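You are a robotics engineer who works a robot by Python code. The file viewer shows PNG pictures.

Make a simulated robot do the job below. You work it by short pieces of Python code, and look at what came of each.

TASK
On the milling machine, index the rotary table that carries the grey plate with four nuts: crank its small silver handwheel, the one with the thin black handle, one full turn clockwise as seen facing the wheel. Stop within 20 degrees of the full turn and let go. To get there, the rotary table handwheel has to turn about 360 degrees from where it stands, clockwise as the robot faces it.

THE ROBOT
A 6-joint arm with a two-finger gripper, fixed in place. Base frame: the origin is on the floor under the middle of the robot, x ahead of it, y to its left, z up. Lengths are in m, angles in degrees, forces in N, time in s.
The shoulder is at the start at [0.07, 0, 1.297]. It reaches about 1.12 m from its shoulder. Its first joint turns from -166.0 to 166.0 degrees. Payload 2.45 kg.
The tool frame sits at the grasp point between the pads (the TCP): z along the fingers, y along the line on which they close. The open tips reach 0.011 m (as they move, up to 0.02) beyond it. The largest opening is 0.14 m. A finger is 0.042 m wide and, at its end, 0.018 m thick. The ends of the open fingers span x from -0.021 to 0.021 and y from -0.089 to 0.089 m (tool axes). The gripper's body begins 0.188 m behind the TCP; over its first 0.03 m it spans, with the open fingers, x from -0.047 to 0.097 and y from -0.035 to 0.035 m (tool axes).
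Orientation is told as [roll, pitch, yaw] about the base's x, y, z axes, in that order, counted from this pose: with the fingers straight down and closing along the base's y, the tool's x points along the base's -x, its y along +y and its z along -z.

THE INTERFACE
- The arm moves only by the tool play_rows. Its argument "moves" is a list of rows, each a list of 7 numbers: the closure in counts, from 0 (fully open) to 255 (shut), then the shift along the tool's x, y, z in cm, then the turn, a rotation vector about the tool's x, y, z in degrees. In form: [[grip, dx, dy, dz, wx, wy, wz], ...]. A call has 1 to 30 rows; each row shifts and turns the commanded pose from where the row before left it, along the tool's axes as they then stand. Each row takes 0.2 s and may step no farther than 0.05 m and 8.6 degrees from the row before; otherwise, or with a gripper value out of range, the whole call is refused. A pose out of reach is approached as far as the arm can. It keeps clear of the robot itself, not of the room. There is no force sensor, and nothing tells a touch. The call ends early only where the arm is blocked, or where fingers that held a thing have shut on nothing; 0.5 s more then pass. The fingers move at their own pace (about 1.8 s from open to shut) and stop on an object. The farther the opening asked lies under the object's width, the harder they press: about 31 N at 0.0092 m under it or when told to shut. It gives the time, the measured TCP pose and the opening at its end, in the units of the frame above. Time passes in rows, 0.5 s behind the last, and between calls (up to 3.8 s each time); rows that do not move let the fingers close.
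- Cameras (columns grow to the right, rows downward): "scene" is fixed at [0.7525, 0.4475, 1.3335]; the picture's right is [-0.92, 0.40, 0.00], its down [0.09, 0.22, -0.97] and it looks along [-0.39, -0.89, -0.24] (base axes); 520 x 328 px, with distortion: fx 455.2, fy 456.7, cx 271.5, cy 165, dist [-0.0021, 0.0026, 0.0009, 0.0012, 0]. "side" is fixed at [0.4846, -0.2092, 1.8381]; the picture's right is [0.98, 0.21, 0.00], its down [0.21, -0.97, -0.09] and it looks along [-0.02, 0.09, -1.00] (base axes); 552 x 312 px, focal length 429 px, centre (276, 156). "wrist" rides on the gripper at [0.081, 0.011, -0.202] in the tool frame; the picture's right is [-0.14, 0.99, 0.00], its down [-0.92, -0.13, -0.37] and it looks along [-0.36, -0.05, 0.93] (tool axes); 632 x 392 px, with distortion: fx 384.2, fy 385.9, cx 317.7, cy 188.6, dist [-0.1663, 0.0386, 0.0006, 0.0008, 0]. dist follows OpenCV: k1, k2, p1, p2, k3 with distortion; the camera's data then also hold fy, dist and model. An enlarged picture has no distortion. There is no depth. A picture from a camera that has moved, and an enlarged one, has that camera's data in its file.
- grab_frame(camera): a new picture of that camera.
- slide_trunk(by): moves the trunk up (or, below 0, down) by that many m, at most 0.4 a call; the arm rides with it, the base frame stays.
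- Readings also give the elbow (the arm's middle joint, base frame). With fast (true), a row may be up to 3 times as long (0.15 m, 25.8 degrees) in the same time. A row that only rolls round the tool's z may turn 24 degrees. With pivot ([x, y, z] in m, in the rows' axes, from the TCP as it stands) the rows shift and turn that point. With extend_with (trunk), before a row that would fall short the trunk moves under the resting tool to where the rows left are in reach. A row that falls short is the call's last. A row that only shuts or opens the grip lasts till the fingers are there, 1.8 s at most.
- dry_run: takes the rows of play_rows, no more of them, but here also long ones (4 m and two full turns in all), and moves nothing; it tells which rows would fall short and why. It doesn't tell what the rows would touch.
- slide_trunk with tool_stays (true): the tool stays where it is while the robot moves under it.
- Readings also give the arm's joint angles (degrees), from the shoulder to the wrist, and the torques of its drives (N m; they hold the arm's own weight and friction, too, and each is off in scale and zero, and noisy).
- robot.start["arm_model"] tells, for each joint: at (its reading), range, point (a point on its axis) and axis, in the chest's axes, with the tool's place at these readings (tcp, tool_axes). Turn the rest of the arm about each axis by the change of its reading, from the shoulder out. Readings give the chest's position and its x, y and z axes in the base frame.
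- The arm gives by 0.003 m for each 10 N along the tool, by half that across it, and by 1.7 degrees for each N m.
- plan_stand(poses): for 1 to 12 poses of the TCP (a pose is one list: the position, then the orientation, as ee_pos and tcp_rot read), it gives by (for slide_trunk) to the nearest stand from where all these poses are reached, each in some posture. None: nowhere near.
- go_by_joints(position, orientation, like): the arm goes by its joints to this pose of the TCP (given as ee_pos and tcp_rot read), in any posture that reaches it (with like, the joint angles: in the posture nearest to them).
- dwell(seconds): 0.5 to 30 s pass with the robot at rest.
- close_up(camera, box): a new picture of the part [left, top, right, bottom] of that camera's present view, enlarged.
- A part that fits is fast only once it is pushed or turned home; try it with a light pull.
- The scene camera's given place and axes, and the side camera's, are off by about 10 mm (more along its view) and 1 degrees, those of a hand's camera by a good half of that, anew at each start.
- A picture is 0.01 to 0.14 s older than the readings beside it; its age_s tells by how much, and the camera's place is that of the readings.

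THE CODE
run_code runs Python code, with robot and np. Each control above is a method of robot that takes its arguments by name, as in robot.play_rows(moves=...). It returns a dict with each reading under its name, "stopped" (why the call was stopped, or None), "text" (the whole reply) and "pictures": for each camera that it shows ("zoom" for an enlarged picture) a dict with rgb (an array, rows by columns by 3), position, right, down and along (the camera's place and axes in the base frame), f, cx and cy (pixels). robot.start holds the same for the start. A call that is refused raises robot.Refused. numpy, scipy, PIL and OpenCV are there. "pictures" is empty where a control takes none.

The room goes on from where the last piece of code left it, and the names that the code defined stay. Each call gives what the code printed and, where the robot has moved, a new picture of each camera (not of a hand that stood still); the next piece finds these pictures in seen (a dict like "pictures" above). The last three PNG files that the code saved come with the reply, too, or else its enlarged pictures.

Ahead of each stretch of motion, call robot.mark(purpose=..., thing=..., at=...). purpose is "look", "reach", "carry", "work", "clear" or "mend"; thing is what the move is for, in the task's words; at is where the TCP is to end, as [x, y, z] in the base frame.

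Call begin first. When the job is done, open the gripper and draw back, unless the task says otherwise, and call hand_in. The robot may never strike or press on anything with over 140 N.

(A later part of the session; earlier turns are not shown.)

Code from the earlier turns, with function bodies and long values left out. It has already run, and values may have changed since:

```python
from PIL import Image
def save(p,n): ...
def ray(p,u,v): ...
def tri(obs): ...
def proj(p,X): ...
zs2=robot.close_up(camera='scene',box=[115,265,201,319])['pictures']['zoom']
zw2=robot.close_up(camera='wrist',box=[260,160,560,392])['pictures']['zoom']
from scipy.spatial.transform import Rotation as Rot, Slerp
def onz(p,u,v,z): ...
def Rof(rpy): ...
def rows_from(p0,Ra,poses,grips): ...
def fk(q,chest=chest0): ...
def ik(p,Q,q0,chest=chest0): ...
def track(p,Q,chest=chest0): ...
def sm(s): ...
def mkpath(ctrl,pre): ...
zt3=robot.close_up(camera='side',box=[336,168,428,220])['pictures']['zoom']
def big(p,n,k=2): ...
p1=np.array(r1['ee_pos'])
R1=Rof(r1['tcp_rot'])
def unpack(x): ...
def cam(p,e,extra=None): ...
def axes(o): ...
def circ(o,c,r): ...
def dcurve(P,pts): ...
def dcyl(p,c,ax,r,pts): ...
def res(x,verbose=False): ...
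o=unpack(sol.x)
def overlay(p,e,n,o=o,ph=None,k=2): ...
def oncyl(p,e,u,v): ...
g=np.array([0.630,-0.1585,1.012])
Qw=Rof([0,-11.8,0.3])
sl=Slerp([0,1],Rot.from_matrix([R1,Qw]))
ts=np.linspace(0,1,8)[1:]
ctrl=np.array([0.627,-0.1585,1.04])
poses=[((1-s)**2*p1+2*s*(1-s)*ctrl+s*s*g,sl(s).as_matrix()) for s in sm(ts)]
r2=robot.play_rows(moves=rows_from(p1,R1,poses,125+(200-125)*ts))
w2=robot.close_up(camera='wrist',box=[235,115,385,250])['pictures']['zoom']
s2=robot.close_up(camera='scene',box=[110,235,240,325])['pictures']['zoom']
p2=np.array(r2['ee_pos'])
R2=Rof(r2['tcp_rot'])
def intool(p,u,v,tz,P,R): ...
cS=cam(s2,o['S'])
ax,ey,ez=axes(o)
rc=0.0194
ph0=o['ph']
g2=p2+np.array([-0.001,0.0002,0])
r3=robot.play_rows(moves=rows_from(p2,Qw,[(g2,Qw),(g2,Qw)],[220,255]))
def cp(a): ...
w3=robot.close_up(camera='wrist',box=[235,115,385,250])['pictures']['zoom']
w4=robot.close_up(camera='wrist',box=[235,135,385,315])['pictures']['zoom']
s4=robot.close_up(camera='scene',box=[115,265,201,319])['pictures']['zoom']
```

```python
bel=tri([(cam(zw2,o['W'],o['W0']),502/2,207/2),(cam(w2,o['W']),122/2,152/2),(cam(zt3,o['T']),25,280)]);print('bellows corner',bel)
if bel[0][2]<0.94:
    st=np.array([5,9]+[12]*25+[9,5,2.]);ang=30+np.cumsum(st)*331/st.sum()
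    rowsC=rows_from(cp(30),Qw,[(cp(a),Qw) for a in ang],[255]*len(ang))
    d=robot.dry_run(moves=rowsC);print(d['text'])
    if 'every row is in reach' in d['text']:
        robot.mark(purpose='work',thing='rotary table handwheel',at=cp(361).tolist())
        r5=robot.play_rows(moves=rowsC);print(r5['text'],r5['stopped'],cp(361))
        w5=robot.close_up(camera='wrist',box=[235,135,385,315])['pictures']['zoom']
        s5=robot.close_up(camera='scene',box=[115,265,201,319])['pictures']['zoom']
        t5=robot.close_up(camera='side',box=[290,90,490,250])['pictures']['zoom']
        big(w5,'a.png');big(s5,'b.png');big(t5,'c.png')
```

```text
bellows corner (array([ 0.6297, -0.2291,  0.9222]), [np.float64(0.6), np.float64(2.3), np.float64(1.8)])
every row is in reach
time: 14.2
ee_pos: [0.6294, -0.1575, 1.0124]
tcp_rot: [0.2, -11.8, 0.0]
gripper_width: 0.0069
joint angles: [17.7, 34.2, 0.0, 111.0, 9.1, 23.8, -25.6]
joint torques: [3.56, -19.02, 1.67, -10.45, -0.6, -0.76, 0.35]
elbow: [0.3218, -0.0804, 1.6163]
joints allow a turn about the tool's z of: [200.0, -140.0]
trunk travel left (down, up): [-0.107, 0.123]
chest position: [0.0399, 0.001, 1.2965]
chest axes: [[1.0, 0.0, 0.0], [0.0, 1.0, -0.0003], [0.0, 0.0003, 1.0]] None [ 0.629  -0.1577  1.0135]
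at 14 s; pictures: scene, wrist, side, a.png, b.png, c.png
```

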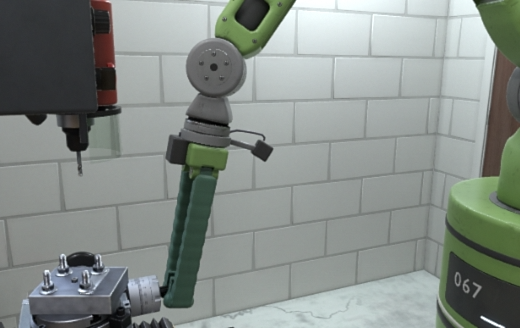

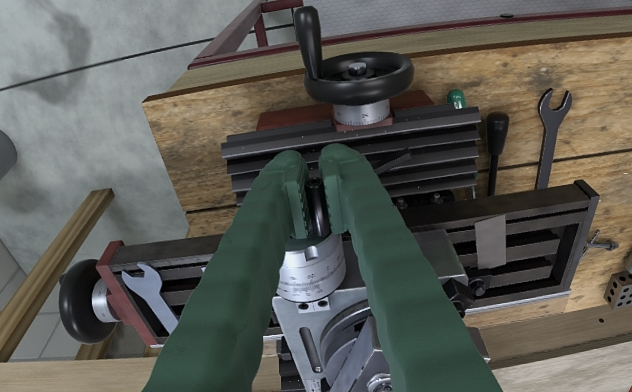

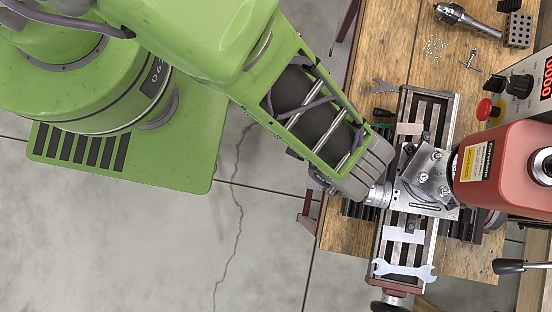

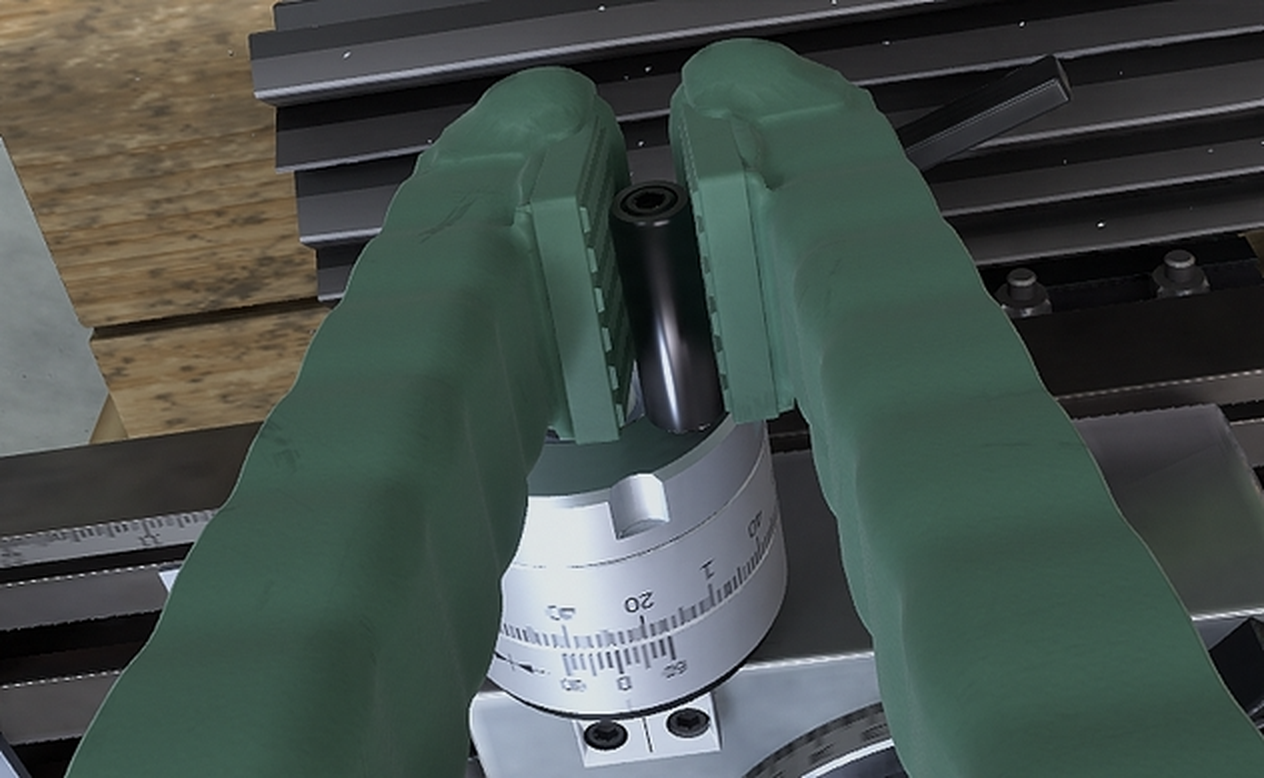

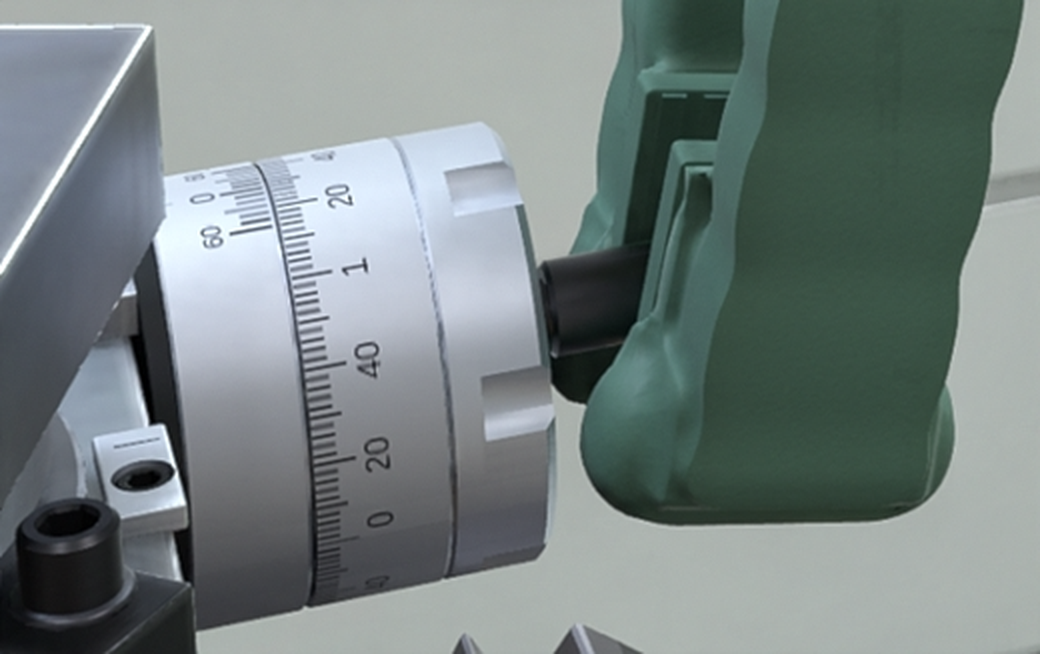

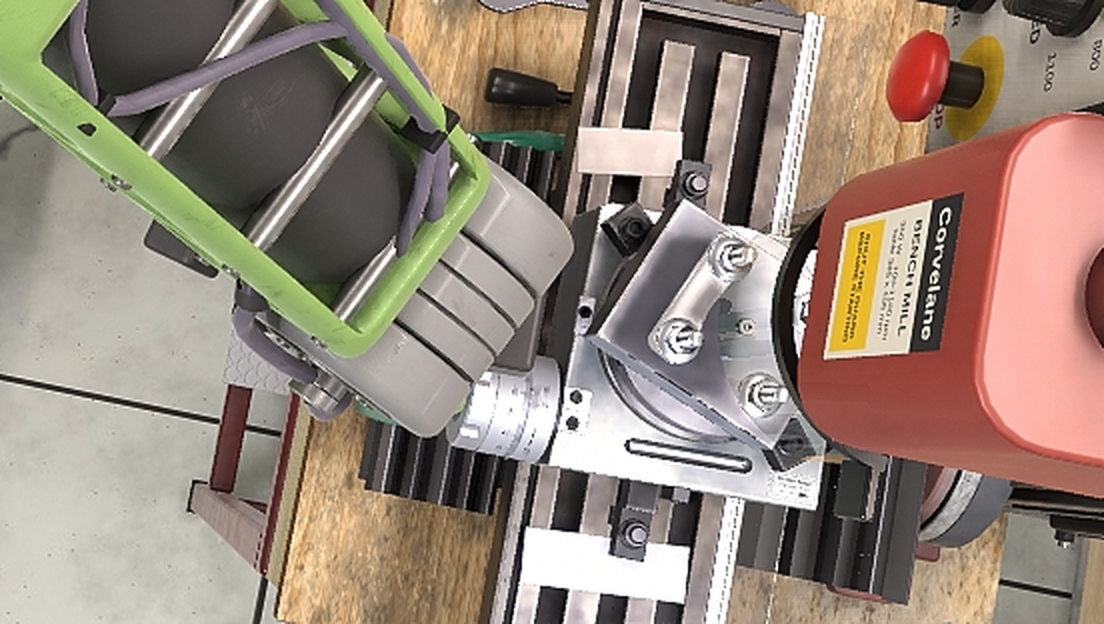

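```python
a=cp(361);end=np.array([0.56,-0.165,1.14]);ctrl=np.array([0.612,-0.158,1.07]);ts=np.linspace(0,1,10)[1:]
poses=[(a,Qw)]+[((1-s)**2*a+2*s*(1-s)*ctrl+s*s*end,Qw) for s in sm(ts)]
rowsD=rows_from(a,Qw,poses,[185]+list(185*(1-np.clip(ts*1.15,0,1))))
d=robot.dry_run(moves=rowsD);print(d['text'])
if 'every row is in reach' in d['text']:
    robot.mark(purpose='clear',thing='rotary table handwheel',at=end.tolist())
    r6=robot.play_rows(moves=rowsD);print(r6['text'])
    s6=robot.close_up(camera='scene',box=[115,265,201,319])['pictures']['zoom']
    w6=robot.close_up(camera='wrist',box=[270,150,390,250])['pictures']['zoom']
    Image.fromarray(np.hstack([zs2['rgb'],s6['rgb']])).save('a.png');big(w6,'b.png')
```

```text
every row is in reach
time: 17.4
ee_pos: [0.561, -0.1658, 1.1368]
tcp_rot: [0.2, -12.4, -0.1]
gripper_width: 0.1394
joint angles: [21.5, 15.3, 0.0, 118.4, 8.0, 35.2, -27.4]
joint torques: [0.21, -13.71, 1.66, -11.45, -0.11, -0.16, 0.31]
elbow: [0.2073, -0.0542, 1.6859]
joints allow a turn about the tool's z of: [200.0, -140.0]
trunk travel left (down, up): [-0.107, 0.123]
chest position: [0.0401, 0.0006, 1.2965]
chest axes: [[1.0, 0.0, -0.0002], [0.0, 1.0, 0.0], [0.0002, 0.0, 1.0]]
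at 17 s; pictures: scene, wrist, side, a.png, b.png
```

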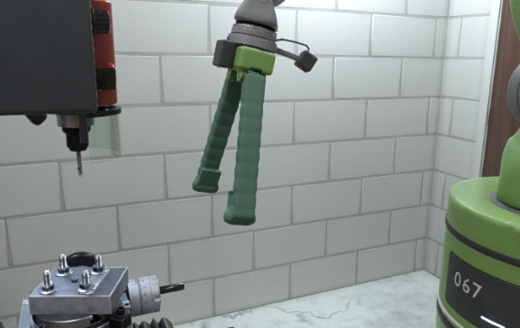

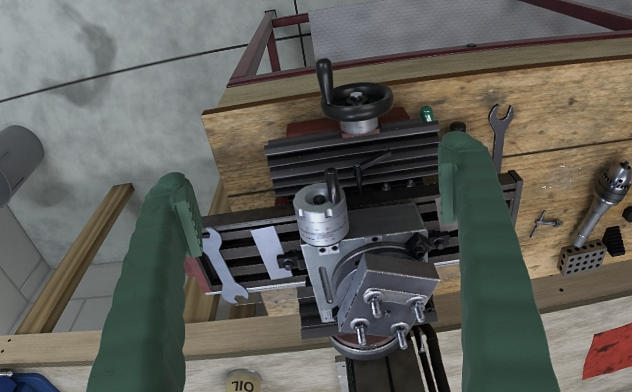

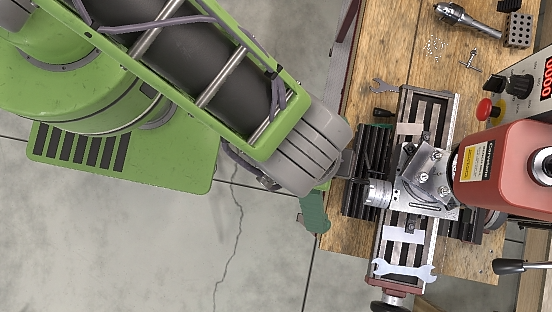

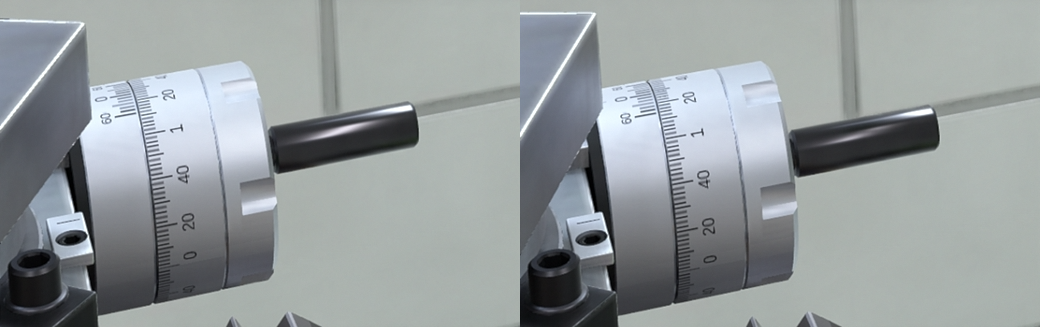

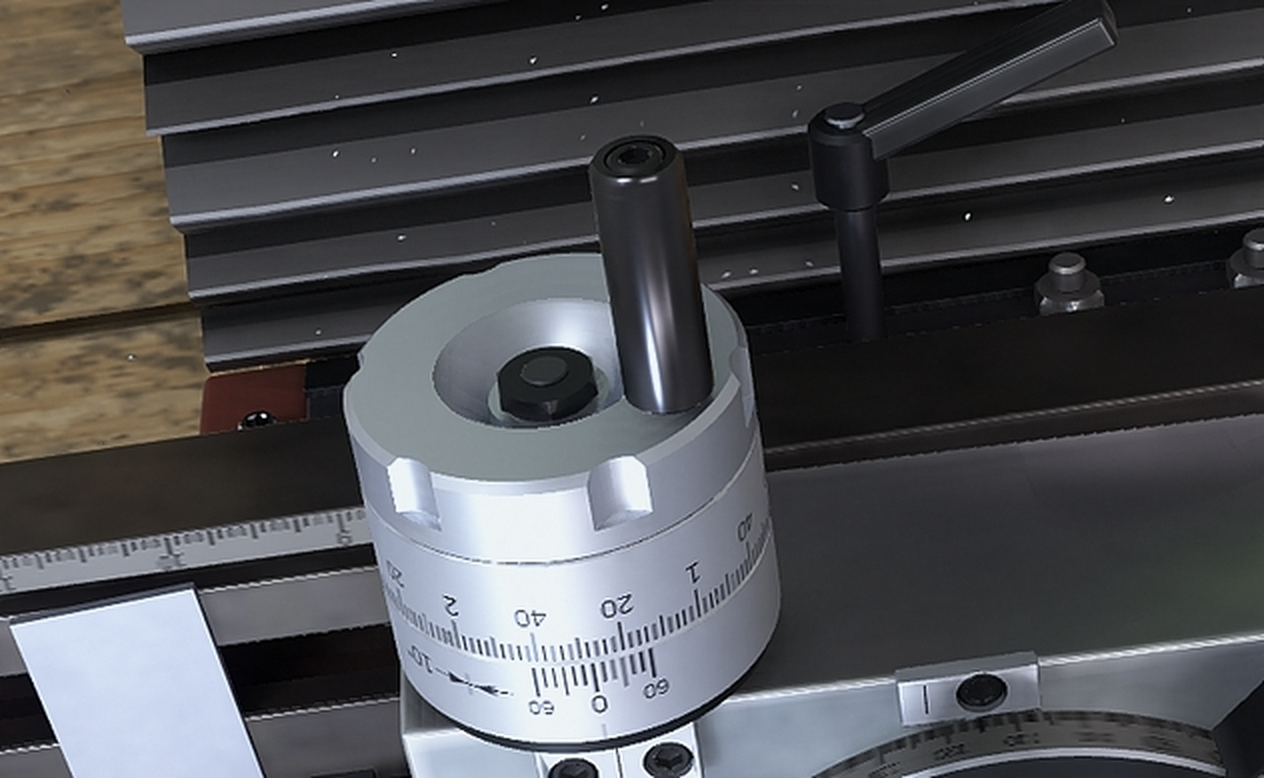

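Request:
hand_in()

```text
Handed in.
```

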